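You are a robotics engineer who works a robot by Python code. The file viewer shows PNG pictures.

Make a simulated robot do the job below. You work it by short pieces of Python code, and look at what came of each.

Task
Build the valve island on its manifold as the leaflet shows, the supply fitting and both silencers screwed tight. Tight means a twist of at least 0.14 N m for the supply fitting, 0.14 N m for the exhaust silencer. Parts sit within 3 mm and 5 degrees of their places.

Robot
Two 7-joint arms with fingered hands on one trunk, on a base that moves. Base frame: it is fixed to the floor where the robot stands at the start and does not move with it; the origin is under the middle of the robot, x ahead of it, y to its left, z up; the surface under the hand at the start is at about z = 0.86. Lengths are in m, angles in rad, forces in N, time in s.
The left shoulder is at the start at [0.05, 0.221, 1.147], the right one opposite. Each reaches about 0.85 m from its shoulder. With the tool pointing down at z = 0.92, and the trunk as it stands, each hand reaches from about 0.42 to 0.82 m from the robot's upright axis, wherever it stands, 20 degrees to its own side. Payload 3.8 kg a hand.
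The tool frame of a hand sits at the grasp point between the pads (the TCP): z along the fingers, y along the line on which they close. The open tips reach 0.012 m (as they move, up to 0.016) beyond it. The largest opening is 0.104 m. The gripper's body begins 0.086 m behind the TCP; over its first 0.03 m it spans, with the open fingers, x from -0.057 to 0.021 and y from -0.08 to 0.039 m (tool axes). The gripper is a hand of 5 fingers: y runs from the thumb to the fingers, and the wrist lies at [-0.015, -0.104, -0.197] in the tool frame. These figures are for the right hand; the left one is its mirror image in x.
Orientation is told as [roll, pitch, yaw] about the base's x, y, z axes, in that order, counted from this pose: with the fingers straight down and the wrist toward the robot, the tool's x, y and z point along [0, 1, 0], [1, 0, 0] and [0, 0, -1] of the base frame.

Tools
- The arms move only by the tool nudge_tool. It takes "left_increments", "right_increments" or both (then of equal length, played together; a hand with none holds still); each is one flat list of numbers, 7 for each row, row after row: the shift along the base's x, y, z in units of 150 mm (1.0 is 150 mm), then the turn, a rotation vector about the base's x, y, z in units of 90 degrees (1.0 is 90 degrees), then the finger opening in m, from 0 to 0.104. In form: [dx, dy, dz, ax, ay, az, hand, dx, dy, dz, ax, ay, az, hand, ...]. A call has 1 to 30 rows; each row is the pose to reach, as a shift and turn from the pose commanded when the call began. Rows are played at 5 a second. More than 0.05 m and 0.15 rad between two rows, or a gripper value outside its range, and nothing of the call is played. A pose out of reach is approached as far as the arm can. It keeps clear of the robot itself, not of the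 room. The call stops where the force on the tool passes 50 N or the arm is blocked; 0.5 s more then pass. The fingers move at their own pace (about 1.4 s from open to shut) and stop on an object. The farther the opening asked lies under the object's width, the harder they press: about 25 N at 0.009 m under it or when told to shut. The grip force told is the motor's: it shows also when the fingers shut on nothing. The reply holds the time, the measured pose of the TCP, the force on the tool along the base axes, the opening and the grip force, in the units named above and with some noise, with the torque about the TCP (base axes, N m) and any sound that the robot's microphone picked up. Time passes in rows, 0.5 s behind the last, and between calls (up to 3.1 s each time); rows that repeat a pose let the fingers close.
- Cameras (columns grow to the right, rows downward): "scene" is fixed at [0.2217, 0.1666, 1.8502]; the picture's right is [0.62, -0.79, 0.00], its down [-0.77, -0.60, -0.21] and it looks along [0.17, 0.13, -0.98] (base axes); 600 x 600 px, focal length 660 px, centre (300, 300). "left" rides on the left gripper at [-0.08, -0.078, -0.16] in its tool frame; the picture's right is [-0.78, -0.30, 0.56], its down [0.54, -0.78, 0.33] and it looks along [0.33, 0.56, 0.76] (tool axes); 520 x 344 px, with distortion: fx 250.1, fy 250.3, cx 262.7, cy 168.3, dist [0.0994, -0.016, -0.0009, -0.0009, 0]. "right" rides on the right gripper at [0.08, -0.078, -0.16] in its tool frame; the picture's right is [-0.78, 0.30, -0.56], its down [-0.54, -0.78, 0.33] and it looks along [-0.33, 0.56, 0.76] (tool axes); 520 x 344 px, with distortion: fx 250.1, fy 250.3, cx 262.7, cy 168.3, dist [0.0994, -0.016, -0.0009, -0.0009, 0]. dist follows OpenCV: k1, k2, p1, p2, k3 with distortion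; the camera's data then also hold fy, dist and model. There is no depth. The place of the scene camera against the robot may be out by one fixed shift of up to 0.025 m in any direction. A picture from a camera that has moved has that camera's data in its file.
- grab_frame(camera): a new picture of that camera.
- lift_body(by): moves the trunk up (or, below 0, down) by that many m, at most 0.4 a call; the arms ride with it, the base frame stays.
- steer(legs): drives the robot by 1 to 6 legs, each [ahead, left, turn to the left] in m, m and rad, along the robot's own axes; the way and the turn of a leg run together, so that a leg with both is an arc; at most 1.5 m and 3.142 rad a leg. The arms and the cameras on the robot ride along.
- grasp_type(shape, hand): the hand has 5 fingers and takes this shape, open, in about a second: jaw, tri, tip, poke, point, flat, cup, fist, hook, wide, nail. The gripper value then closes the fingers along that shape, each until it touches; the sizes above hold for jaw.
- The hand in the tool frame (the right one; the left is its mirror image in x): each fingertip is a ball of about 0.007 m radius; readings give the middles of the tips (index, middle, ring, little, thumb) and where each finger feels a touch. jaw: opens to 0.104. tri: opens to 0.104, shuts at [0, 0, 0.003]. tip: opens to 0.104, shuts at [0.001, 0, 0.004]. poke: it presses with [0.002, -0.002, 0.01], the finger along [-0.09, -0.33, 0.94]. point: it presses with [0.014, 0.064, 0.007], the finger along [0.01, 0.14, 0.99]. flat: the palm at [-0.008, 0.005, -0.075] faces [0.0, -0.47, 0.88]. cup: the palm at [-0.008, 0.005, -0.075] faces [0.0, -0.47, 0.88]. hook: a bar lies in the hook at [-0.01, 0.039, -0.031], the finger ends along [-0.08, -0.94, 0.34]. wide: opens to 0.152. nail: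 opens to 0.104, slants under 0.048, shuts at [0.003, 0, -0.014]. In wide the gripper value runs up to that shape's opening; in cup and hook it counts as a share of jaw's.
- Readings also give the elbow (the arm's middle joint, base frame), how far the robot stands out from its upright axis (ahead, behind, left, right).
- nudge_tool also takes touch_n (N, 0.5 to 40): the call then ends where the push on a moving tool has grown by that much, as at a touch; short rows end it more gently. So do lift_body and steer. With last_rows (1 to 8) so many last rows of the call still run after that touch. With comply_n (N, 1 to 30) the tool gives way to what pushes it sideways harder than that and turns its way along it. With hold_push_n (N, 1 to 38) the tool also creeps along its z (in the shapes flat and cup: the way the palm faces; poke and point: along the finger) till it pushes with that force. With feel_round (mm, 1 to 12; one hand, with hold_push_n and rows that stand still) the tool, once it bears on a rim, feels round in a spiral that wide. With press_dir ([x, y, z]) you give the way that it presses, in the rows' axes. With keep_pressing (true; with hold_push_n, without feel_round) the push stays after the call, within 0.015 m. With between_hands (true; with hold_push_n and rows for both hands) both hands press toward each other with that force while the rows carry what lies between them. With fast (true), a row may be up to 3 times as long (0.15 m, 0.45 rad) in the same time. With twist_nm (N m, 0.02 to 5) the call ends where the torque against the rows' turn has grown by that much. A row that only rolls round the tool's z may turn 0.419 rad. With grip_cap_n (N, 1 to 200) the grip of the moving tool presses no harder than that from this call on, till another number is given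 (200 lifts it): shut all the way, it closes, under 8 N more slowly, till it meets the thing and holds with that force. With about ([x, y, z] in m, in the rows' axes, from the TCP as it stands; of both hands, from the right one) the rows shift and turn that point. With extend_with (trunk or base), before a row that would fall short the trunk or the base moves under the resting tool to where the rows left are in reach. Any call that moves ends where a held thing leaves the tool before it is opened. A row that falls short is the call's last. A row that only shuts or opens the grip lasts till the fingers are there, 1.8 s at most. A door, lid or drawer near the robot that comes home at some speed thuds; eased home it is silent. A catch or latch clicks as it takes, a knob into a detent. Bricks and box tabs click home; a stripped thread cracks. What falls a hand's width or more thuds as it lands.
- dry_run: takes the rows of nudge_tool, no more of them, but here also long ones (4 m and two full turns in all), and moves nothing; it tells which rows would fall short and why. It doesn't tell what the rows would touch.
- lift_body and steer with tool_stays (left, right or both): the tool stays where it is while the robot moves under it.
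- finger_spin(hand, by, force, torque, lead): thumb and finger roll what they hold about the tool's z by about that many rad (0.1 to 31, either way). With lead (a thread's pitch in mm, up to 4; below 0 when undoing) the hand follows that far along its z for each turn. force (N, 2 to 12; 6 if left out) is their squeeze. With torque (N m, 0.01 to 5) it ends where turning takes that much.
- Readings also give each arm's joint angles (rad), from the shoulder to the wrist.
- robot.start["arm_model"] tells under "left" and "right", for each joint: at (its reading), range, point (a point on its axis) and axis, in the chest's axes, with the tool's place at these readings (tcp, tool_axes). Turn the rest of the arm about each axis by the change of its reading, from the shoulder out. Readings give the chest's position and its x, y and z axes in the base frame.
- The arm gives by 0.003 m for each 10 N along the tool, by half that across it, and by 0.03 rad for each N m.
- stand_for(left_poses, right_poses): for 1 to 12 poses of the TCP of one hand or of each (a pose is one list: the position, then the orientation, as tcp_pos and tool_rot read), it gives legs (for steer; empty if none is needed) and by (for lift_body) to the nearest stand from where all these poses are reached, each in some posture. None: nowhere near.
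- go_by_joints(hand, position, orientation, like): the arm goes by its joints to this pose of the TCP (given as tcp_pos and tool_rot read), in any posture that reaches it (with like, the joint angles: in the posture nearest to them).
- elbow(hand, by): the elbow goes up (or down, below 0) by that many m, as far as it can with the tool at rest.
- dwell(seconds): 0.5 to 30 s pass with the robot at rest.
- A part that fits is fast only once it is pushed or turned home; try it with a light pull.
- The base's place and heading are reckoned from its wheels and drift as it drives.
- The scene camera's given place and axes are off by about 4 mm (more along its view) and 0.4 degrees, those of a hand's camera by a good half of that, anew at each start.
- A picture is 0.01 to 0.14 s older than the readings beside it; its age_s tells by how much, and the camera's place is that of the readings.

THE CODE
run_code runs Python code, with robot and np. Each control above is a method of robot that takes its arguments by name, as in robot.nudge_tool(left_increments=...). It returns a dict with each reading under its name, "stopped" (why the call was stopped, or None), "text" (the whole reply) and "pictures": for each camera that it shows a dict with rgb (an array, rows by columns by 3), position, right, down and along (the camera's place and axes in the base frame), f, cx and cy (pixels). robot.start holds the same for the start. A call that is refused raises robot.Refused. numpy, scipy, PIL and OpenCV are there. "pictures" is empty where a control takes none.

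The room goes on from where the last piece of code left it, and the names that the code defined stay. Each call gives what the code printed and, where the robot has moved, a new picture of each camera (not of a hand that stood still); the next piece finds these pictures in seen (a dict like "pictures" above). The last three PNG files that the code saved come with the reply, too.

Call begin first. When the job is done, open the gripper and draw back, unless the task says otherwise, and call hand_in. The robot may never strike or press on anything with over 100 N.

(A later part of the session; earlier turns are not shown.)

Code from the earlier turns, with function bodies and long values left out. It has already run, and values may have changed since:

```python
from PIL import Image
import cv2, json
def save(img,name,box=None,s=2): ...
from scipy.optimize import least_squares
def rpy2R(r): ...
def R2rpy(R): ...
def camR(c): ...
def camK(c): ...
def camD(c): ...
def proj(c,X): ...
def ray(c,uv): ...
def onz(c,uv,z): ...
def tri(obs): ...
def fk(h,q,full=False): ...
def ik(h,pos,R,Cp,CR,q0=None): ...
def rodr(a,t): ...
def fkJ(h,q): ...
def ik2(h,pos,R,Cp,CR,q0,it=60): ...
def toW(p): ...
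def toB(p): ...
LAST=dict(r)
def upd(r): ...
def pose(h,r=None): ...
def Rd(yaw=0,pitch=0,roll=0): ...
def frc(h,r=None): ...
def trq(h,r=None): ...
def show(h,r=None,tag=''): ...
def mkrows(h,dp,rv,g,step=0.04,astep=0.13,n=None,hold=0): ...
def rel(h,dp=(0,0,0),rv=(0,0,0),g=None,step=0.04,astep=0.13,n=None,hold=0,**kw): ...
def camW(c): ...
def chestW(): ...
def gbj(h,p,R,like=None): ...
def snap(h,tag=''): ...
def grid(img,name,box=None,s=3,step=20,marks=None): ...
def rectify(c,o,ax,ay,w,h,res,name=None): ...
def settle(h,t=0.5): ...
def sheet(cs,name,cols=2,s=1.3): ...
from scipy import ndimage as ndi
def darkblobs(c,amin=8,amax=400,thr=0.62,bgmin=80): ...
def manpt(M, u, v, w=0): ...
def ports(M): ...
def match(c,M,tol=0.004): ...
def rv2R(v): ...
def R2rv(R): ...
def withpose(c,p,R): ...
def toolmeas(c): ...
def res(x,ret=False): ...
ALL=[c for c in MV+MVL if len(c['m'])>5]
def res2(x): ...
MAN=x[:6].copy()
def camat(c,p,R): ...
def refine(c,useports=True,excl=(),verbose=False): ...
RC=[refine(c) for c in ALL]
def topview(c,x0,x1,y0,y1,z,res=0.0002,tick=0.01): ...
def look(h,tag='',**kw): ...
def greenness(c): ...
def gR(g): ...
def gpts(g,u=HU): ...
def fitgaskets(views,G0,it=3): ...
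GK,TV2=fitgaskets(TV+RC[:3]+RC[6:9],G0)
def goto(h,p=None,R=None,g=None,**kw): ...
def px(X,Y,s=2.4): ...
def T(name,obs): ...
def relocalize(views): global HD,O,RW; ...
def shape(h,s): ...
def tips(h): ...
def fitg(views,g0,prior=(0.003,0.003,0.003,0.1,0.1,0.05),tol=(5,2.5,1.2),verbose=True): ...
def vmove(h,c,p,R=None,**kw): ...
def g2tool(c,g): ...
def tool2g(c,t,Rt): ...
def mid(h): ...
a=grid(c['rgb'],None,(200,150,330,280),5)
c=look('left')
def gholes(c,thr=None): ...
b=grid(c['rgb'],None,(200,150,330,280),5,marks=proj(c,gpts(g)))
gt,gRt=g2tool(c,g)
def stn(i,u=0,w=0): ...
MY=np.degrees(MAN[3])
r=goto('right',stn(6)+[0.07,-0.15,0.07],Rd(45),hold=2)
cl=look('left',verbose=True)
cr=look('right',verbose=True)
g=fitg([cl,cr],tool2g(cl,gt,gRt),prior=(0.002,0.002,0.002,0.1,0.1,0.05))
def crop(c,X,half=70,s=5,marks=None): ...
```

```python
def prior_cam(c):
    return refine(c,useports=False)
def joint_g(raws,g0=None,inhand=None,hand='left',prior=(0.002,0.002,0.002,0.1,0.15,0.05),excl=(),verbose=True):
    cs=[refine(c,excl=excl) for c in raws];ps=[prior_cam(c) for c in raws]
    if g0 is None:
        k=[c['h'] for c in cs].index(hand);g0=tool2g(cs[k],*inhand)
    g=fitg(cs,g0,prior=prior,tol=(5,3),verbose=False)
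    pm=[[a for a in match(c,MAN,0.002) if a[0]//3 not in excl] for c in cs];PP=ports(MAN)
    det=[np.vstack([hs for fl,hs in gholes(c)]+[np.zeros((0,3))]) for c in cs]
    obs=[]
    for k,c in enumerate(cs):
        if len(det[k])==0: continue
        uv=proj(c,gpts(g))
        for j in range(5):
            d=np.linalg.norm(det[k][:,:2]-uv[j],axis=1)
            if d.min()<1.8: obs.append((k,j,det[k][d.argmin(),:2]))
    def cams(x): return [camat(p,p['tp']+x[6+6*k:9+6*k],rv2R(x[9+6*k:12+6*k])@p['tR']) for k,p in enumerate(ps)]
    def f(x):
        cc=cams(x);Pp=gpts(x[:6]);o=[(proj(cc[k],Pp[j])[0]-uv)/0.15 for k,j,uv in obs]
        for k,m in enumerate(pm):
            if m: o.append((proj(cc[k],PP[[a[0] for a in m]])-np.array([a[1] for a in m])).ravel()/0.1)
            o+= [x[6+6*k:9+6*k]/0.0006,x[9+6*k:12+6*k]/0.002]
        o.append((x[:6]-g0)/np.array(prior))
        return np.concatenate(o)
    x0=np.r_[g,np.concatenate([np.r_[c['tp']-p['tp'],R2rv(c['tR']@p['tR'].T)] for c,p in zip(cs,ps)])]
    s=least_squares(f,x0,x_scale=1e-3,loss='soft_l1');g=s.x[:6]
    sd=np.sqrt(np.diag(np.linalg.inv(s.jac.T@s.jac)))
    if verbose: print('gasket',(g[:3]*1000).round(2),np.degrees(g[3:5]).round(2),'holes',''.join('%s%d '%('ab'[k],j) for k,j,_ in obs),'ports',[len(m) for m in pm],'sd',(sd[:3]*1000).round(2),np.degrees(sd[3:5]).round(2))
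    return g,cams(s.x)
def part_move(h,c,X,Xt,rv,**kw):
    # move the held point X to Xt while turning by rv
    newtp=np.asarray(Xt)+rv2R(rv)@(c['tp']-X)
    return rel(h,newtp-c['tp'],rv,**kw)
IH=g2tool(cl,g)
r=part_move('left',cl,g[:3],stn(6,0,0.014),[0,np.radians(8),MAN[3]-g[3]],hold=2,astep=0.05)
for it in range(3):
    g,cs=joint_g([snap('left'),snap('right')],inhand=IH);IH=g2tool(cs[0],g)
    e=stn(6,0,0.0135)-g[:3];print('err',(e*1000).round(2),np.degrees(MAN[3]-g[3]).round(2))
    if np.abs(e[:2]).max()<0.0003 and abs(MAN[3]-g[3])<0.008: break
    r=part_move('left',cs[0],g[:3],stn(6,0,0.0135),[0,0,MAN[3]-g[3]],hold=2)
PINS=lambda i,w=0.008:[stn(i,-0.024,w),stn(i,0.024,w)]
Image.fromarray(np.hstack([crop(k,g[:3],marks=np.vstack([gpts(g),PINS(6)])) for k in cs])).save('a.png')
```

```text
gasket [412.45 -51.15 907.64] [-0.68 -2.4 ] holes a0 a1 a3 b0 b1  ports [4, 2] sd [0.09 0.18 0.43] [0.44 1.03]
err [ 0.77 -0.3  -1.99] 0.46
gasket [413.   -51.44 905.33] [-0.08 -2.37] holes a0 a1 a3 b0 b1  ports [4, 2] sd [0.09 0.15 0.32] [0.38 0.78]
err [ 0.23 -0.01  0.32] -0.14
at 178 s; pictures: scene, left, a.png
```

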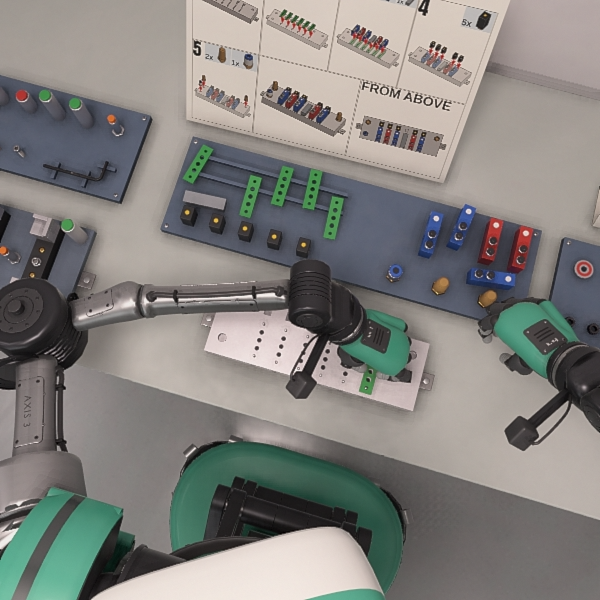

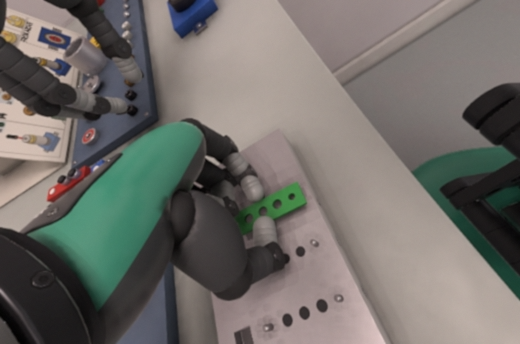

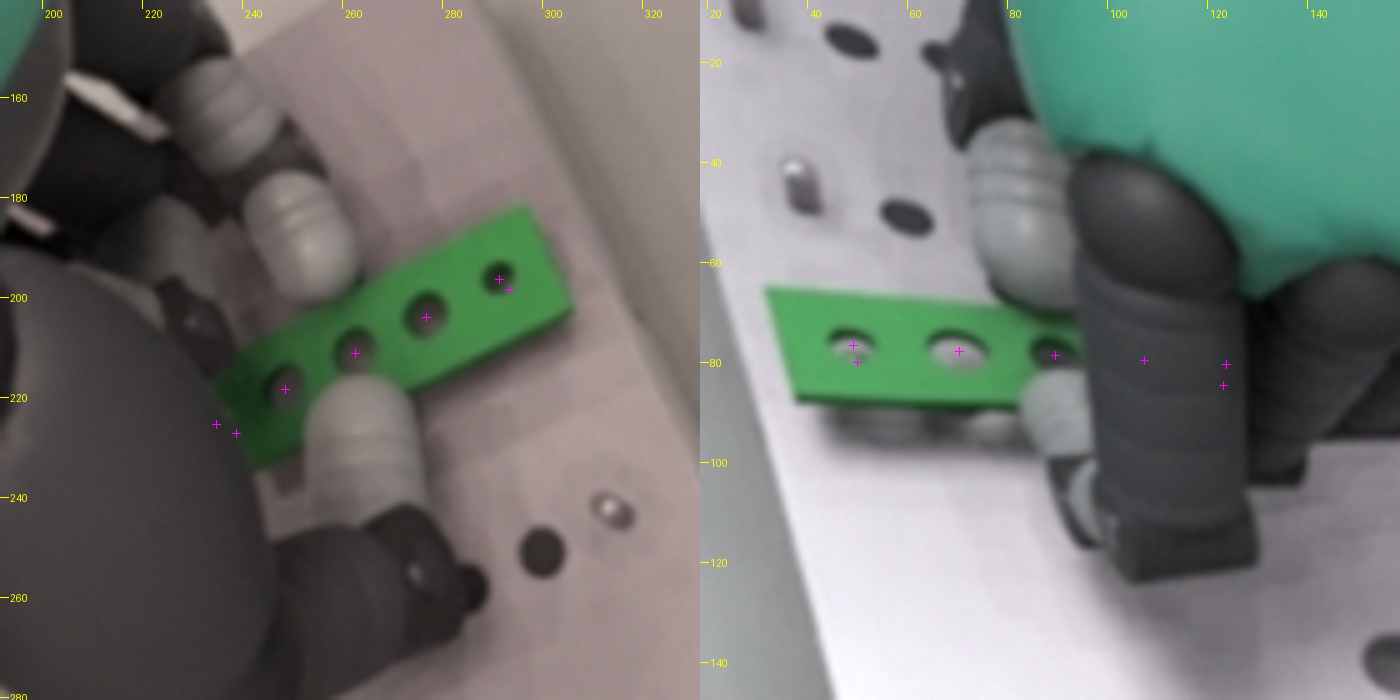

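```python
r=rel('left',[e[0],e[1],-0.006],n=6,touch_n=1.5);show('left',r)
g,cs=joint_g([snap('left'),snap('right')],inhand=IH);IH=g2tool(cs[0],g)
a=np.hstack([crop(k,g[:3],marks=np.vstack([gpts(g),PINS(6)])) for k in cs])
e=stn(6)-g[:3];print((e*1000).round(2))
if not r['stopped']:
    r=rel('left',[0,0,-0.009],n=9,touch_n=1.5);show('left',r)
g,cs=joint_g([snap('left'),snap('right')],inhand=IH);IH=g2tool(cs[0],g)
b=np.hstack([crop(k,g[:3],marks=np.vstack([gpts(g),PINS(6)])) for k in cs])
Image.fromarray(np.vstack([a,b])).save('a.png')
```

```text
left p [ 0.414  -0.0527  0.8906] rpy [ -7.9  -0.1 -90.1] F [-0.6 -0.5  0.5] T [ 0.04  0.01 -0.01] gap 0.0124 gf 4.9 stop: None [('left_touch', [[0.0006, 0.0083, -0.0081], None, None, None, [0.0026, -0.01, -0.0071]])]
gasket [413.46 -50.95 899.94] [ 0.05 -2.  ] holes a0 a1 a3 b0 b1  ports [4, 2] sd [0.12 0.2  0.51] [0.52 1.24]
[-0.23 -0.49 -7.79]
 left p [ 0.4126 -0.0529  0.8861] rpy [ -7.9   0.1 -90.1] F [0.2 0.6 1.4] T [ 0.03 -0.    0.01] gap 0.0126 gf 4.8 stop: stopped in row 7 (left hand): the force on the tool changed by as much as was asked; the commanded pose now lies on the row's line, as far along as the tool got [('left_touch', [[0.0007, 0.0086, -0.008], None, None, None, [0.0022, -0.01, -0.0066]])]
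gasket [412.89 -51.56 896.49] [-0.45  4.79] holes a0 a1 a3 b0  ports [4, 3] sd [0.1  0.16 0.27] [0.37 0.67]
at 182 s; pictures: scene, left, a.png
```

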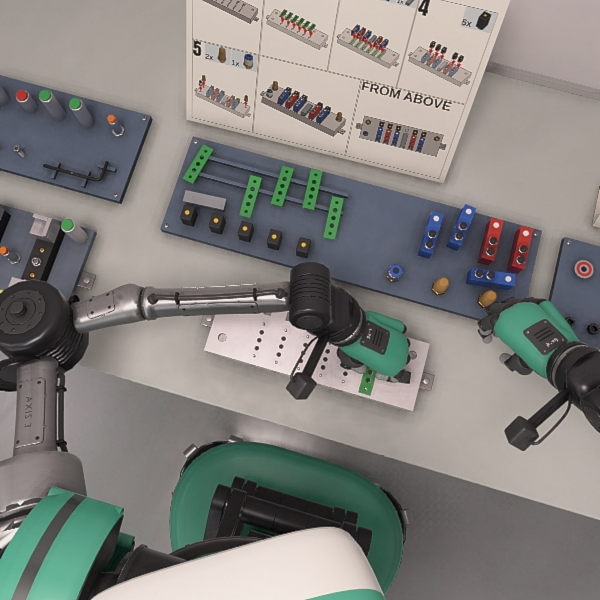

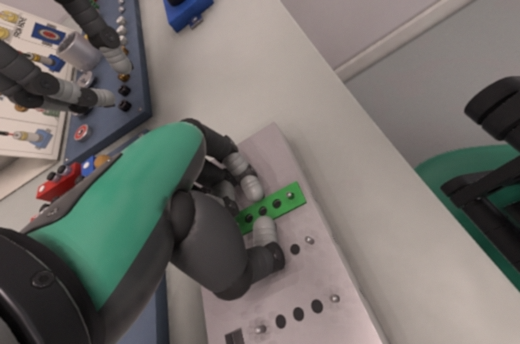

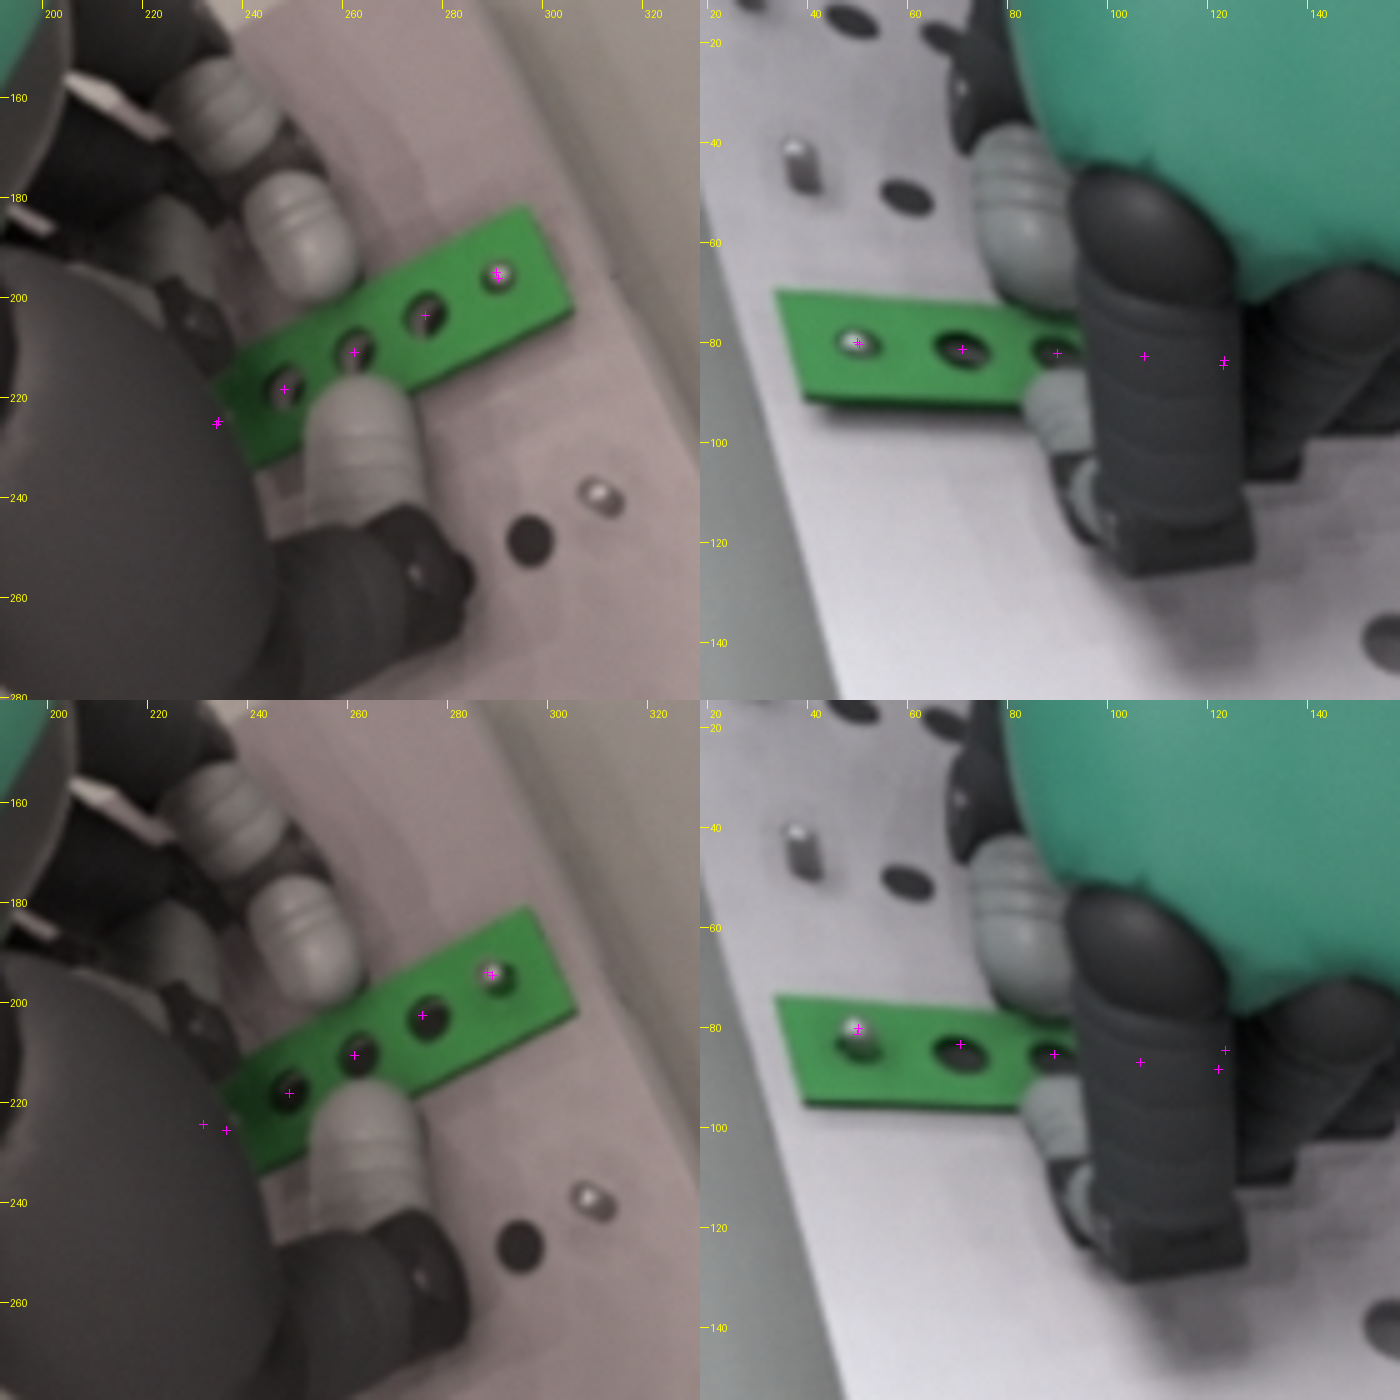

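```python
r=rel('left',[0,0,0.0005],g=0.028,n=1,hold=3);show('left',r)
r=rel('left',[0,0,0.03],n=3,hold=1)
r=goto('left',stn(6)+[0.05,0.03,0.05],Rd(-70),hold=2)
cl=look('left',excl=(5,),verbose=True);cr=look('right',excl=(5,),verbose=True)
def gcorn(g,w=0.001):
    R=gR(g);return np.array([g[:3]+R@[a*0.032,b*0.009,w] for a in(-1,1) for b in (-1,1)])
def gseat(i): return np.r_[stn(i,0,0.001),MAN[3],0,0]
Image.fromarray(np.hstack([crop(k,stn(6),marks=np.vstack([gcorn(gseat(6)),PINS(6)])) for k in (cl,cr)])).save('a.png')
```

```text
left p [ 0.4126 -0.0527  0.8869] rpy [ -7.9  -0.1 -90.1] F [-0.6 -0.9 -0.4] T [0.02 0.   0.03] gap 0.0273 gf 0.1 stop: None []
ports 9 rms 0.03 shift [ 0.1547  0.8812  0.0119  0.0608 -0.0915  0.0607]
ports 6 rms 0.02 shift [ 0.4007 -0.5547  0.1055 -0.111   0.0585 -0.367 ]
at 186 s; pictures: scene, left, a.png
```

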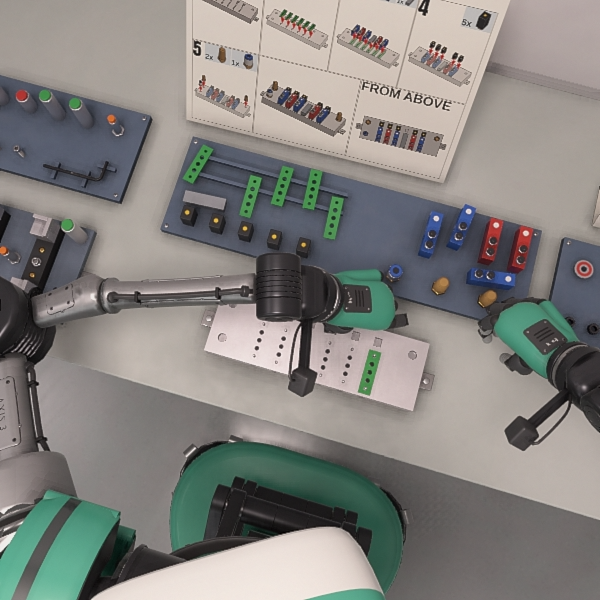

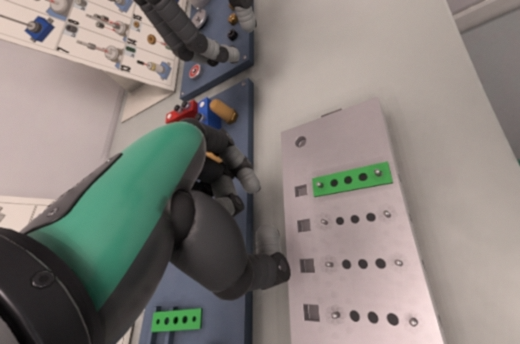

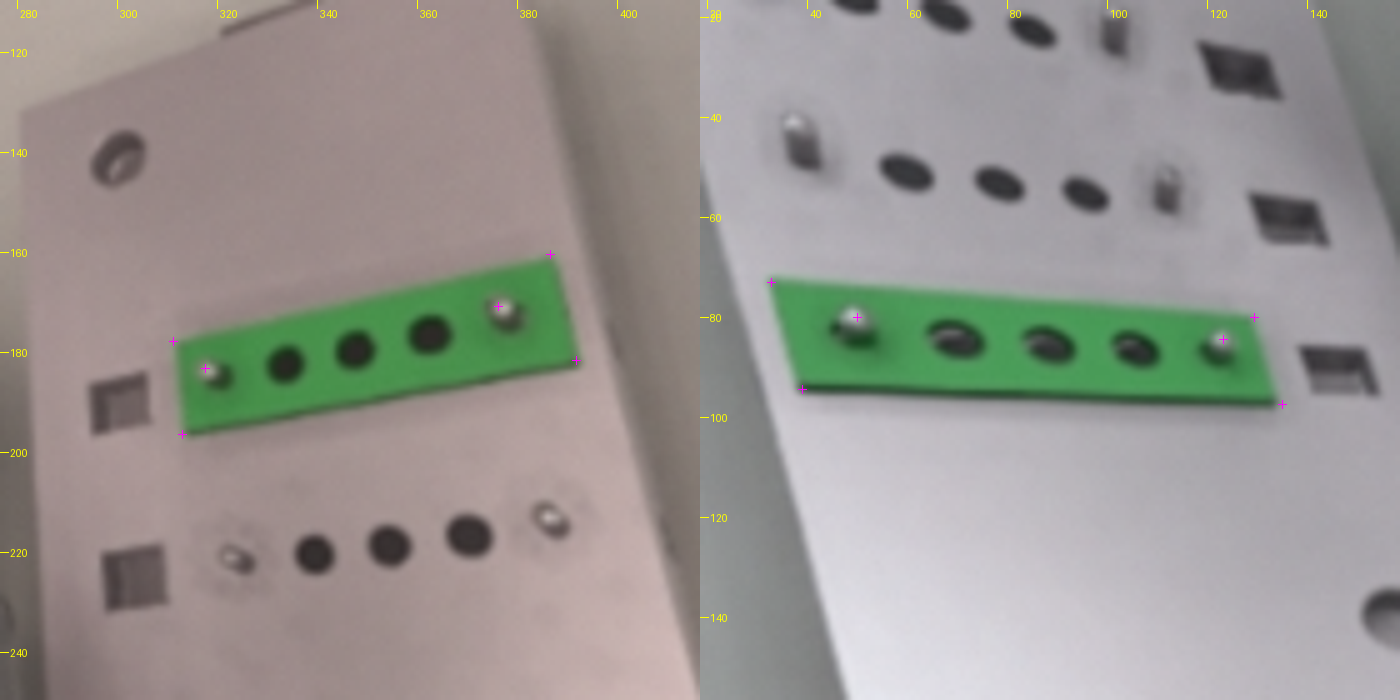

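```python
def g_approach(k,gtool=(-0.001,-0.0010,-0.0097),dyaw=0,tilt=0):
    g=GK[k].copy();yw=np.degrees(g[3])-90+dyaw
    Rt=rv2R(gR([0,0,0,g[3],0,0])[:,1]*np.radians(tilt))@Rd(yw);gtool=np.array(gtool)
    p=g[:3]-Rt@gtool
    p0=pose('left')[0]
    if p0[2]<0.945: rel('left',[0,0,0.95-p0[2]])
    goto('left',p+[0,0,0.07],Rt,g=0.028)
    goto('left',p+[0,0,0.02],Rt,hold=2)
    for dz in (0.006,0,0):
        c=look('left',useports=False);g=fitg([c],g,prior=(0.003,0.003,0.0002,0.05,0.004,0.005),verbose=False);g[2]=GK[k][2]
        print('in tool',(g2tool(c,g)[0]*1000).round(1))
        d=g[:3]-Rt@gtool+[0,0,dz]-c['tp']
        if dz==0 and np.abs(d).max()<0.0006: break
        r=rel('left',d,R2rv(Rt@c['tR'].T)*(dz>0),step=0.005,hold=2,touch_n=3)
        if r['stopped']: show('left',r);break
    c=look('left',useports=False);g=fitg([c],g,prior=(0.003,0.003,0.0002,0.05,0.004,0.005));print('in tool',(g2tool(c,g)[0]*1000).round(1),c['tp'],LAST['left_joint angles'])
    return c,g
c,g=g_approach(2)
Image.fromarray(crop(c,g[:3],marks=gpts(g))).save('a.png')
```

```text
in tool [-0.8  1.4  9.5]
in tool [-0.9 -2.4 -3.9]
in tool [ -1.4  -1.6 -10.7]
gasket [651.97 149.07 884.68] [-0.01 -0.28  0.  ] holes [(0, 1), (0, 2), (0, 3)] rms 0.20 sd [0.15 0.14 0.22] [0.38 0.28]
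in tool [-0.7  0.1 -8.8] [0.6527 0.1491 0.8758] [1.407, 0.508, -1.159, 0.906, 1.819, -1.389, -1.286]
at 193 s; pictures: scene, left, a.png
```

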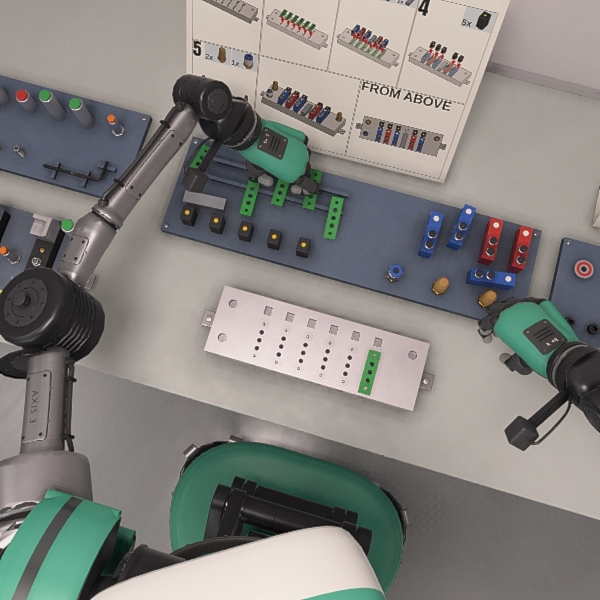

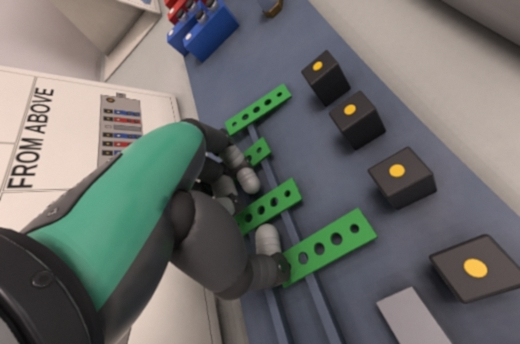

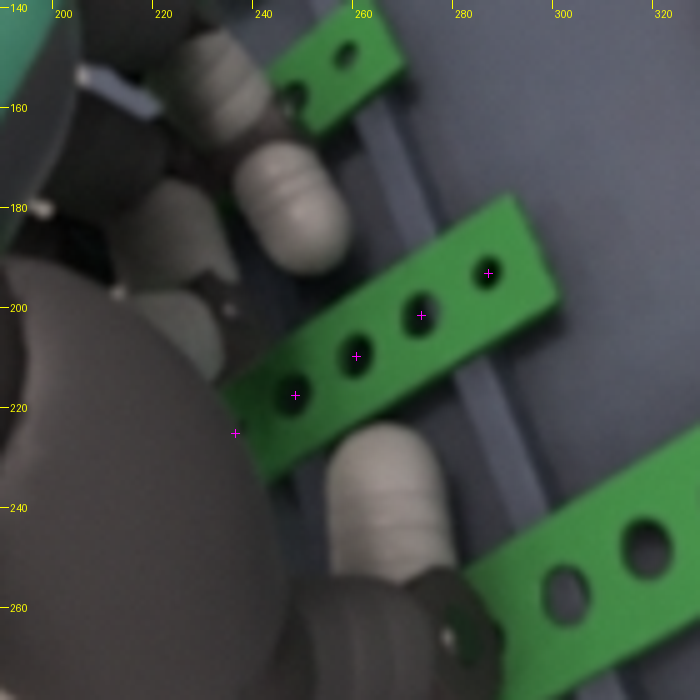

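```python
def yellowblobs(c):
    im=c['rgb'].astype(np.float32);y=(im[...,0]+im[...,1])/2-im[...,2]
    m=(y>60)&(im[...,1]>0.66*im[...,0])&(im[...,0]>im[...,1])&(im[...,0]>130)
    lab,n=ndi.label(m);out=[]
    for i in range(1,n+1):
        mm=lab==i
        if mm.sum()<10 or mm.sum()>400: continue
        md=ndi.binary_dilation(mm,iterations=3);yy,xx=np.nonzero(md)
        if xx.min()==0 or yy.min()==0 or xx.max()==519 or yy.max()==343: continue
        y0=np.percentile(y[mm],80);w=np.clip(y[yy,xx]/y0-0.25,0,0.5)
        out.append([(xx*w).sum()/w.sum(),(yy*w).sum()/w.sum(),mm.sum()])
    return np.array(out).reshape(-1,3)
LED=np.array([[0.566,y,0.9046] for y in (0.271,0.226,0.181,0.136,0.091)])
for k in range(5):
    obs=[]
    for cc in TV2:
        b=yellowblobs(cc)
        if len(b):
            d=np.linalg.norm(b[:,:2]-proj(cc,LED[k]),axis=1)
            if d.min()<3: obs.append((cc,b[d.argmin(),:2]))
    X,e=tri(obs);print(X*1000,len(obs),np.abs(e).max());LED[k]=X
LEDOK=[0,1,2,3,4]
def refine_tray(c,gks=(),verbose=True):
    p=prior_cam(c);X=[];U=[]
    b=yellowblobs(c)
    for k in LEDOK:
        if len(b):
            d=np.linalg.norm(b[:,:2]-proj(p,LED[k]),axis=1)
            if d.min()<4: X.append(LED[k]);U.append(b[d.argmin(),:2])
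    det=np.vstack([hs for fl,hs in gholes(c)]+[np.zeros((0,3))])
    for k in gks:
        for Xh in gpts(GK[k]):
            if len(det):
                d=np.linalg.norm(det[:,:2]-proj(p,Xh),axis=1)
                if d.min()<3: X.append(Xh);U.append(det[d.argmin(),:2])
    if len(X)<2: return p
    X=np.array(X);U=np.array(U)
    def f(d): return np.r_[(proj(camat(p,p['tp']+d[:3],rv2R(d[3:])@p['tR']),X)-U).ravel()/0.2,d[:3]/0.0008,d[3:]/0.002]
    s=least_squares(f,np.zeros(6),x_scale=1e-3,loss='soft_l1');d=s.x
    if verbose: print('tray marks',len(X),'rms %.2f'%(np.std(s.fun[:-6])*0.2),(d*1000).round(1))
    return camat(p,p['tp']+d[:3],rv2R(d[3:])@p['tR'])
c=refine_tray(snap('left'),[1,2,3,4]);g=fitg([c],GK[2],prior=(0.003,0.003,0.0002,0.05,0.004,0.005));print((g2tool(c,g)[0]*1000).round(1),c['tp'])
```

```text
[566.5652 271.0092 904.455 ] 4 0.2
[566.3417 226.0129 904.6418] 6 0.2
[566.1242 181.0388 904.6245] 9 0.3
[566.012  135.9527 904.5701] 8 0.3
[565.8471  90.9386 904.6183] 10 0.2
tray marks 13 rms 0.42 [ 1.   0.6 -0.3 -1.3 -0.4  0.3]
gasket [652.76 149.87 884.67] [ 0.01 -0.12  0.  ] holes [(0, 1), (0, 2), (0, 3)] rms 0.14 sd [0.14 0.13 0.21] [0.38 0.27]
[-0.8 -0.1 -9.1] [0.6537 0.1497 0.8756]
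at 193 s; pictures: none, as the robot has not moved
```

```python
DG=np.diag([1.,-1,-1])
def g_close_lift(dz=0.0):
    if dz: rel('left',[0,0,dz],hold=1)
    r=rel('left',g=0.0,n=1,hold=2,grip_cap_n=5);show('left',r)
    c=prior_cam(snap('left'));a=np.array(grid(c['rgb'],None,(200,150,330,280),5))
    r=rel('left',[0,0,0.032],n=4,hold=1);show('left',r)
    c=prior_cam(snap('left'))
    g=fitg([c],tool2g(c,np.array([-0.0015,-0.0015,-0.0087]),rv2R([0,0.1,0])@DG),prior=(0.002,0.001,0.0005,0.1,0.15,0.05));print(g2tool(c,g)[0])
    b=np.array(grid(c['rgb'],None,(200,150,330,280),5,marks=proj(c,gpts(g))))
    Image.fromarray(np.hstack([a,b])).save('a.png')
    return g2tool(c,g)
IH=g_close_lift(-0.0006)
```

```text
left p [0.6525 0.1487 0.8763] rpy [  0.4  -0.2 -90.2] F [ 0.1 -0.1  0.5] T [-0.04  0.05  0.03] gap 0.0114 gf 5.0 stop: None [('left_touch', [[0.0009, 0.0081, -0.0081], None, None, None, [0.0002, -0.01, -0.0081]])]
 left p [0.6517 0.1483 0.907 ] rpy [  0.5  -0.2 -90.2] F [-0.2  0.7 -0.2] T [0.01 0.02 0.02] gap 0.0107 gf 5.3 stop: None [('left_touch', [[0.0013, 0.0087, -0.0078], None, None, None, [0.0002, -0.0099, -0.0072]])]
gasket [650.79 149.08 915.78] [ 2.78 -4.7  -0.27] holes [(0, 0), (0, 1), (0, 3)] rms 0.08 sd [0.26 0.27 0.48] [0.48 0.86]
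[-0.0005 -0.0008 -0.0087]
at 197 s; pictures: scene, left, a.png
```

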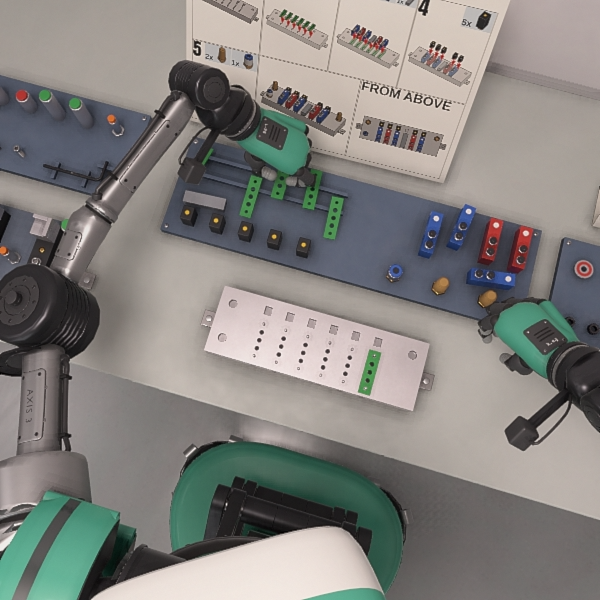

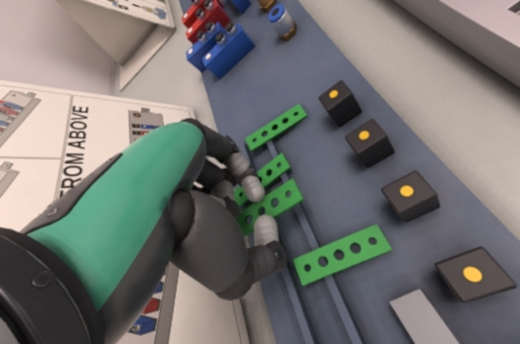

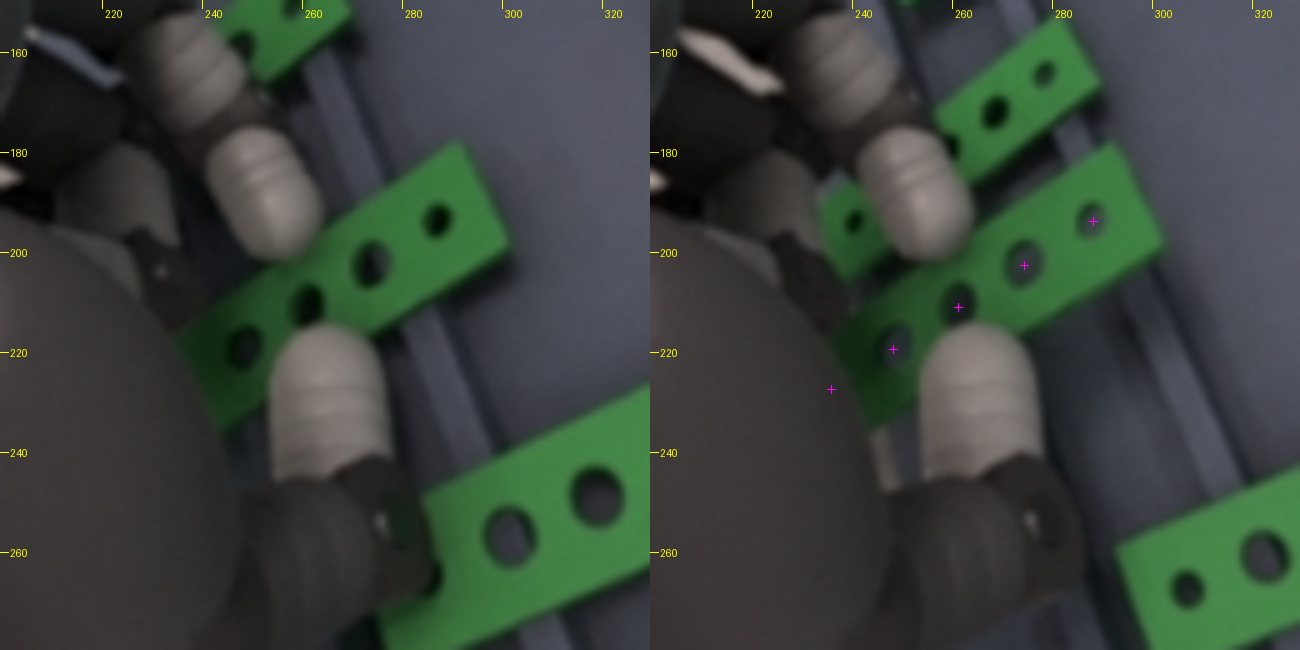

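```python
def prep(c):
    if 'lin' not in c:
        c['lin']=cv2.GaussianBlur(c['rgb'].astype(np.float32),(0,0),0.6)
    return c['lin']
def edge_search(c,X,Tn,rng=2.5,gmin=4.0):
    im=prep(c);uv=proj(c,X);t=proj(c,X+Tn*0.0005)-uv;t/=np.linalg.norm(t,axis=1,keepdims=True)+1e-12
    n=np.c_[-t[:,1],t[:,0]]
    ss=np.arange(-rng-0.5,rng+0.51,0.25)
    def samp(off):
        Q=(uv[:,None]+off)+n[:,None]*ss[None,:,None]
        return cv2.remap(im,Q[...,0].astype(np.float32),Q[...,1].astype(np.float32),cv2.INTER_CUBIC,borderMode=cv2.BORDER_REPLICATE)
    A=samp(t[:,None]*0.7);B=samp(-t[:,None]*0.7);Pf=(A+B)/2
    Gd=np.linalg.norm(Pf[:,4:]-Pf[:,:-4],axis=2)/np.sqrt(3);s2=ss[2:-2]
    Gt=np.linalg.norm((A-B)[:,2:-2],axis=2)/np.sqrt(3)/1.4
    k=Gd.argmax(1);idx=np.arange(len(X));ok=(k>1)&(k<len(s2)-2)
    kk=np.clip(k,2,len(s2)-3);a,b,d=Gd[idx,kk-2],Gd[idx,kk],Gd[idx,kk+2]
    off=s2[kk]+0.5*np.clip(0.5*(a-d)/(a-2*b+d-1e-9),-1,1)
    depth=(X-c['position'])@c['along']
    ok&=(b>gmin)&(Gt[idx,kk]<0.35*b)&(uv[:,0]>4)&(uv[:,0]<515)&(uv[:,1]>4)&(uv[:,1]<339)&(depth>0.03)&(depth>0.55*np.linalg.norm(X-c['position'],axis=1))
    return uv+n*off[:,None],n,ok,b
def seg(a,b,step=0.002,trim=0.0015):
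    a=np.array(a,float);b=np.array(b,float);L=np.linalg.norm(b-a);t=(b-a)/L
    s=np.linspace(trim,L-trim,max(2,int((L-2*trim)/step)+1))
    return a+s[:,None]*t,np.tile(t,(len(s),1))
def circ(cn,r,n=20):
    a=np.arange(n)*2*np.pi/n
    return np.array(cn)+r*np.c_[np.cos(a),np.sin(a),0*a],np.c_[-np.sin(a),np.cos(a),0*a]
def rect(u0,u1,v0,v1,w=0,step=0.002,trim=0.0015):
    C=[(u0,v0,w),(u1,v0,w),(u1,v1,w),(u0,v1,w)]
    return [seg(C[i],C[(i+1)%4],step,trim) for i in range(4)]
def cat(L): return np.vstack([l[0] for l in L]),np.vstack([l[1] for l in L])
MP=np.array([-0.036,0.064,-0.155,0.155, 0.045,0.0064,0.0054, 0.0405,0.135,-0.011,0.135,0.0405,-0.135,0.0064])
def manmodel(m):
    L=[];lab=[]
    C=[(m[0],m[2],0),(m[1],m[2],0),(m[1],m[3],0),(m[0],m[3],0)]
    for i in range(4):
        a=np.array(C[i]);b=np.array(C[(i+1)%4]);s=np.linspace(0.03,0.97,16 if i%2==0 else 48)
        L.append((a+s[:,None]*(b-a),np.tile((b-a)/np.linalg.norm(b-a),(len(s),1))));lab+=[0]*len(s)
    for i in range(6):
        v=(2.5-i)*0.033;C=[(m[4]-m[5],v-m[6],0),(m[4]+m[5],v-m[6],0),(m[4]+m[5],v+m[6],0),(m[4]-m[5],v+m[6],0)]
        for j in range(4):
            a=np.array(C[j]);b=np.array(C[(j+1)%4]);s=np.linspace(0.25,0.75,4)
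            L.append((a+s[:,None]*(b-a),np.tile((b-a)/np.linalg.norm(b-a),(4,1))));lab+=[1+i]*4
    for j in range(3): L.append(circ((m[7+2*j],m[8+2*j],0),m[13]));lab+=[7+j]*20
    X,Tn=cat(L);Rm=rv2R([0,0,MAN[3]])
    return X@Rm.T+MAN[:3],Tn@Rm.T,np.array(lab)
for it in range(3):
    X,Tn,lab=manmodel(MP);E=[edge_search(c,X,Tn,2.0) for c in RC]
    def f(m):
        X=manmodel(m)[0]
        return np.concatenate([((proj(c,X[e[2]])-e[0][e[2]])*e[1][e[2]]).sum(1) for c,e in zip(RC,E)])/0.2
    s=least_squares(f,MP,x_scale=1e-3,loss='cauchy');MP=s.x
print((MP*1000).round(2),np.median(np.abs(s.fun))*0.2)
MX,MT,MLAB=manmodel(MP)
USED=set([6]);GONE=set()     # stations with covered ports; edge labels covered
def locman(c,verbose=True,useports=True,skip=()):
    p=prior_cam(c);p['lin']=prep(c);cc=p;d=np.zeros(6)
    m=[a for a in match(p,MAN,0.004) if a[0]//3+1 not in USED and a[0]//3+1 not in skip] if useports else []
    PP=ports(MAN)[[a[0] for a in m]];PU=np.array([a[1] for a in m])
    keep=~np.isin(MLAB,list(GONE))
    for rng,fs in ((3.5,3),(2.0,1.5),(1.5,1)):
        q,n,ok,b=edge_search(cc,MX,MT,rng);ok&=keep
        def f(d):
            k=camat(p,p['tp']+d[:3],rv2R(d[3:])@p['tR'])
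            o=[((proj(k,MX[ok])-q[ok])*n[ok]).sum(1)/0.3 if ok.any() else np.zeros(0)]
            if m: o+=[(proj(k,PP)-PU).ravel()/0.15]*3
            return np.concatenate(o+[d[:3]/0.0007,d[3:]/0.002])
        s=least_squares(f,d,x_scale=1e-3,loss='cauchy',f_scale=fs);d=s.x
        cc=camat(p,p['tp']+d[:3],rv2R(d[3:])@p['tR'])
    cc['cov']=np.linalg.inv(s.jac.T@s.jac+1e-6*np.eye(6))*2
    if verbose: print(c['h'],'edges',(np.abs(s.fun[:ok.sum()])<1.5).sum(),'/',ok.sum(),'ports',len(m),'shift',(d*1000).round(1))
    return cc
for c,rc in zip(ALL,RC):
    k=locman(c,verbose=False,useports=False);X=stn(3,0,0.01)
    print(((k['tp']-rc['tp'])*1000).round(2),(proj(k,X)-proj(rc,X)).round(2),end='; ')
```

```text
[ -35.99   63.67 -154.79  154.8    44.77    6.2     5.31   40.81  134.8   -11.17  134.69   40.8  -134.72    6.05] 0.1495401793252128
[ 1.02 -0.13 -0.01] [[-0.18  0.22]]; [ 0.   -0.08  0.01] [[0.04 0.08]]; [ 0.15 -0.13  0.1 ] [[-0.09 -0.02]]; [-0.1  -0.    0.67] [[0.01 0.18]]; [-0.14  0.31  0.56] [[-0.04  0.32]]; [-0.24 -0.05  0.82] [[0.04 0.27]]; [ 0.55 -0.08  0.12] [[-0.13  0.12]]; [-0.14 -0.1   0.11] [[-0.07 -0.18]]; [ 0.53  0.2  -0.18] [[0.11 0.08]]; [ 0.07  0.12 -0.11] [[-0.03  0.01]]; [ 0.02 -0.04  0.  ] [[-0.03  0.05]]; [-0.12 -0.15  0.38] [[-0.01  0.2 ]]; [-0.11 -0.2   0.39] [[0.04 0.27]]; [ 0.12 -0.22 -0.11] [[0.14 0.15]]; [ 0.17 -0.09  0.09] [[-0.    0.13]]; [ 0.12  0.12 -0.04] [[0.07 0.01]]; [ 0.2  -0.12 -0.31] [[ 0.1  -0.01]]; [ 0.11 -0.05  0.02] [[0.03 0.13]];
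at 197 s; pictures: none, as the robot has not moved
```

```python
def both(verbose=False):
    return [locman(snap('left'),verbose),locman(snap('right'),verbose)]
def g_carry(i,IH):
    p0=pose('left')[0]
    rel('left',[0,0,0.945-p0[2]],step=0.02)
    Rt=rv2R([0,np.radians(7),0])@Rd(-90+MY)
    p=stn(i,0,0.03)-Rt@IH[0]
    goto('left',[p[0],p[1],0.94],Rt,step=0.03,astep=0.1)
    goto('right',stn(i)+[0.065,-0.15,0.07],Rd(45))
    goto('left',p,Rt,step=0.02,hold=2)
def g_servo(i,IH):
    h=0.0135
    for it in range(5):
        cs=both(it==0);g=fitg(cs,tool2g(cs[0],*IH),prior=(0.002,0.002,0.001,0.1,0.15,0.05),tol=(6,3,1.5));IH=g2tool(cs[0],g)
        e=stn(i,0,h)-g[:3];print('  err',(e*1000).round(2),np.degrees(MAN[3]-g[3]).round(2))
        if np.abs(e[:2]).max()<0.0003 and abs(e[2])<0.0015 and abs(MAN[3]-g[3])<0.009: break
        pit=float(np.clip(-g[4]-0.03,-0.08,0.08)) if it==0 else 0
        part_move('left',cs[0],g[:3],stn(i,0,h),[0,pit,MAN[3]-g[3]],hold=2,step=0.01)
    Image.fromarray(np.hstack([crop(k,g[:3],marks=np.vstack([gpts(g),PINS(i)])) for k in cs])).save('a.png')
    return IH,e,g
g_carry(5,IH);show('left')
IH,e,g=g_servo(5,IH)
```

```text
left p [ 0.4135 -0.0194  0.9125] rpy [ -6.8   0.5 -90.3] F [ 0.   0.  -0.2] T [-0.    0.02 -0.01] gap 0.0104 gf 5.1 stop: None 
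left edges 39 / 42 ports 7 shift [ 0.6  0.8  0.  -0.7  0.2 -2.2]
right edges 106 / 107 ports 3 shift [ 0.5 -0.3 -0.1 -2.3  3.4 -1.2]
gasket [414.22 -17.84 921.55] [ 0.53 -0.32  0.74] holes [(0, 0), (0, 1), (0, 3), (1, 0), (1, 1)] rms 0.12 sd [0.06 0.09 0.16] [0.32 0.63]
  err [ -0.87  -0.6  -15.9 ] -0.74
gasket [413.16 -19.45 907.05] [ 0.5  -2.42  0.55] holes [(0, 0), (0, 1), (0, 3), (1, 0), (1, 1)] rms 0.12 sd [0.06 0.11 0.22] [0.28 0.6 ]
  err [ 0.19  1.   -1.4 ] -0.72
gasket [414.19 -17.92 906.46] [-0.92 -2.5   0.51] holes [(0, 0), (0, 1), (0, 3), (1, 0), (1, 1)] rms 0.14 sd [0.05 0.11 0.25] [0.29 0.66]
  err [-0.84 -0.53 -0.82] 0.7
gasket [412.47 -18.78 905.12] [-1.   -2.74  0.55] holes [(0, 0), (0, 1), (0, 3), (1, 0), (1, 1)] rms 0.09 sd [0.05 0.09 0.18] [0.26 0.49]
  err [0.89 0.34 0.52] 0.78
gasket [414.19 -18.52 905.89] [-0.47 -2.5   0.52] holes [(0, 0), (0, 1), (0, 3), (1, 0), (1, 1)] rms 0.10 sd [0.05 0.1  0.2 ] [0.26 0.54]
  err [-0.84  0.07 -0.24] 0.25
at 205 s; pictures: scene, right, left, a.png
```

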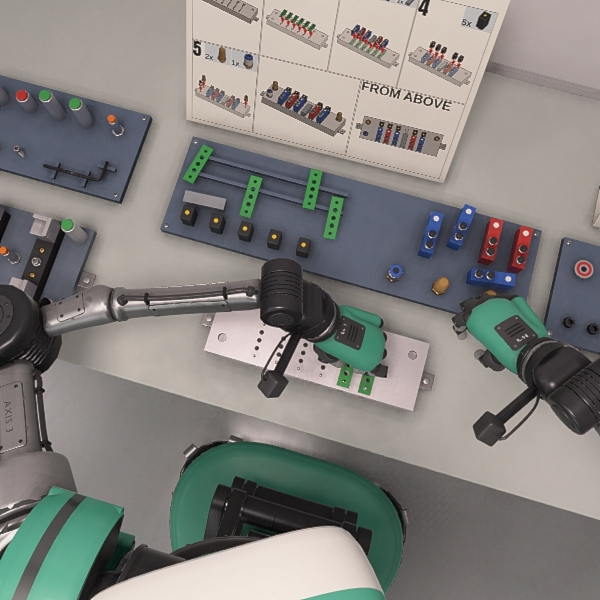

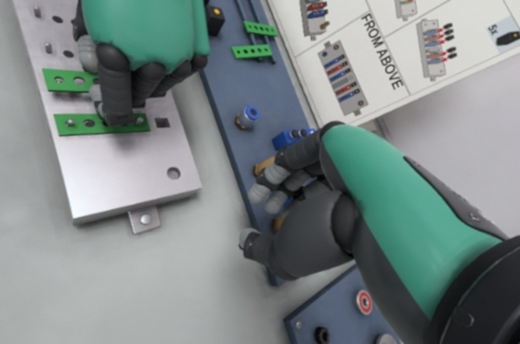

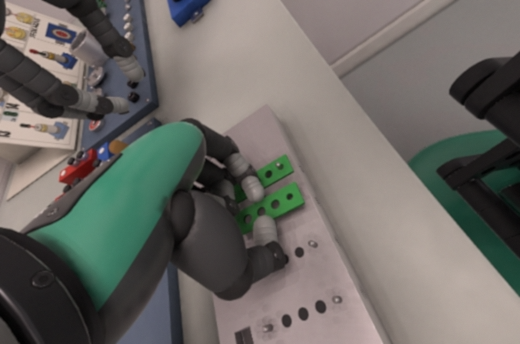

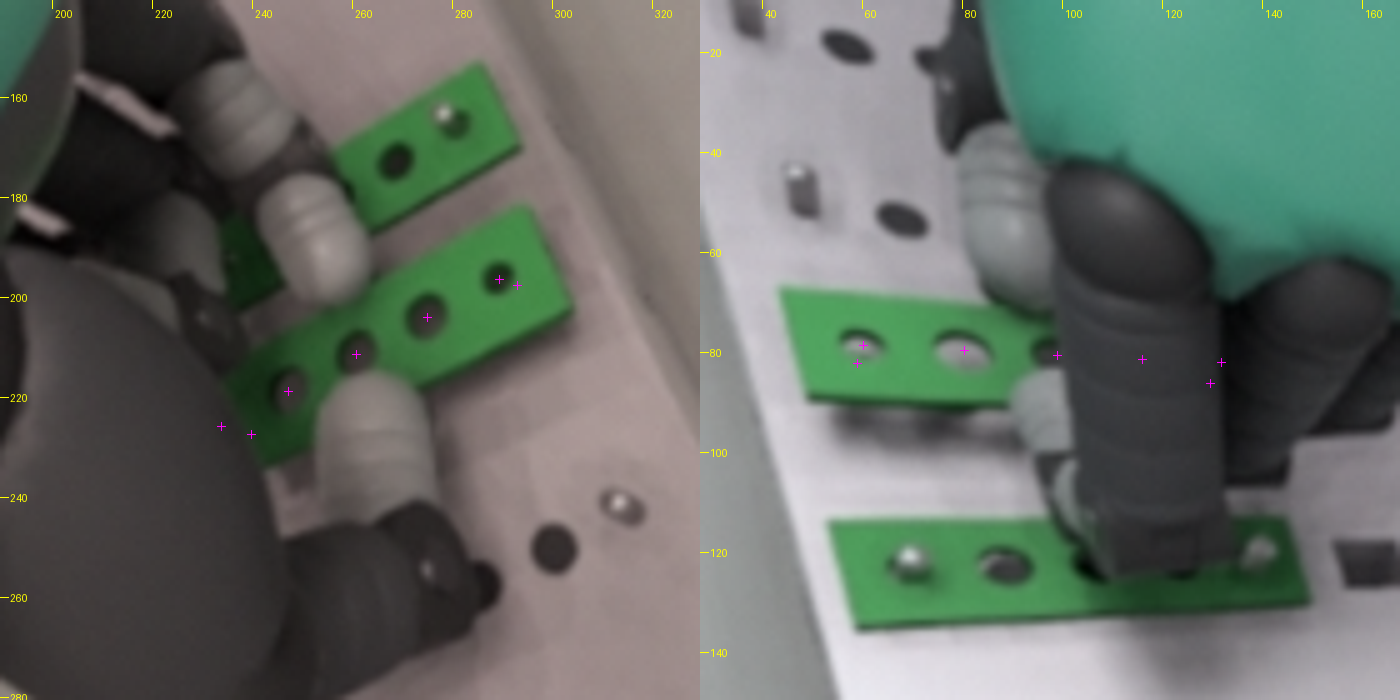

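```python
def damp(e):
    e=np.asarray(e,float);return np.where(np.abs(e)<0.0012,0.5*e,e-np.sign(e)*0.0006)
def g_servo(i,IH,level=True):
    h=0.0135
    for it in range(7):
        cs=both(it==0);g=fitg(cs,tool2g(cs[0],*IH),prior=(0.002,0.002,0.001,0.1,0.15,0.05),tol=(6,3,1.5),verbose=(it==0));IH=g2tool(cs[0],g)
        e=stn(i,0,h)-g[:3];ey=MAN[3]-g[3];print('  err',(e*1000).round(2),np.degrees([ey,g[4]]).round(2))
        if np.abs(e[:2]).max()<0.00035 and abs(e[2])<0.0015 and abs(ey)<0.01: break
        if it==6: break
        pit=float(np.clip(-g[4]-0.03,-0.08,0.08)) if it==0 and level else 0
        part_move('left',cs[0],g[:3],g[:3]+damp(e),[0,pit,ey*(0.6 if abs(ey)<0.03 else 0.9)],hold=2,step=0.01)
    Image.fromarray(np.hstack([crop(k,g[:3],marks=np.vstack([gpts(g),PINS(i)])) for k in cs])).save('a.png')
    return IH,e,g
def g_lower(i,IH):
    r=rel('left',[0,0,-0.014],n=14,touch_n=1.5);show('left',r)
    cs=both();g=tool2g(cs[0],*IH);print('held at',((g[:3]-stn(i))*1000).round(1))
    Image.fromarray(np.hstack([crop(k,g[:3],marks=np.vstack([PINS(i)])) for k in cs])).save('b.png')
    return g[2]-MAN[2]
def g_release(i):
    r=rel('left',[0,0,0.0005],g=0.026,n=1,hold=3)
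    r=rel('left',[0,0,0.03],n=3,hold=1);USED.add(i)
    r=goto('left',stn(i)+[0.05,0.03,0.05],Rd(-70),hold=2)
    cs=both()
    Image.fromarray(np.hstack([crop(k,stn(i),marks=np.vstack([gcorn(gseat(i)),PINS(i)])) for k in cs])).save('c.png')
IH,e,g=g_servo(5,IH,False)
if np.abs(e[:2]).max()<0.0005: hh=g_lower(5,IH)
```

```text
left edges 38 / 42 ports 4 shift [ 1.3  0.3  0.  -2.3 -0.3 -0.1]
right edges 99 / 101 ports 2 shift [ 0.2 -0.1 -0.1 -0.5  0.  -0.8]
gasket [413.19 -18.92 905.52] [ 0.07 -2.3   0.52] holes [(0, 0), (0, 1), (0, 3), (1, 0), (1, 1)] rms 0.08 sd [0.05 0.09 0.17] [0.25 0.47]
  err [0.16 0.47 0.12] [-0.28 -2.3 ]
  err [-0.12  0.45 -0.47] [-0.2  -2.35]
  err [-0.41  0.4  -1.35] [ 0.11 -2.7 ]
  err [-0.22 -0.42  0.16] [ 0.23 -2.66]
  err [-0.28 -0.43  0.05] [ 0.22 -2.59]
  err [ 0.45  0.17 -0.16] [-0.22 -2.53]
  err [-0.01  0.04  0.24] [-0.3  -2.77]
 left p [ 0.412  -0.0202  0.8913] rpy [ -5.8   0.3 -89.8] F [0.2 1.3 0.5] T [-0.02  0.01  0.04] gap 0.0107 gf 4.9 stop: stopped in row 7 (left hand): the force on the tool changed by as much as was asked; the commanded pose now lies on the row's line, as far along as the tool got [('left_touch', [[-0.001, 0.0078, -0.0068], None, None, None, [0.0006, -0.0099, -0.0068]])]
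held at [-0.1 -0.1  7.3]
at 212 s; pictures: scene, left, a.png, b.png
```

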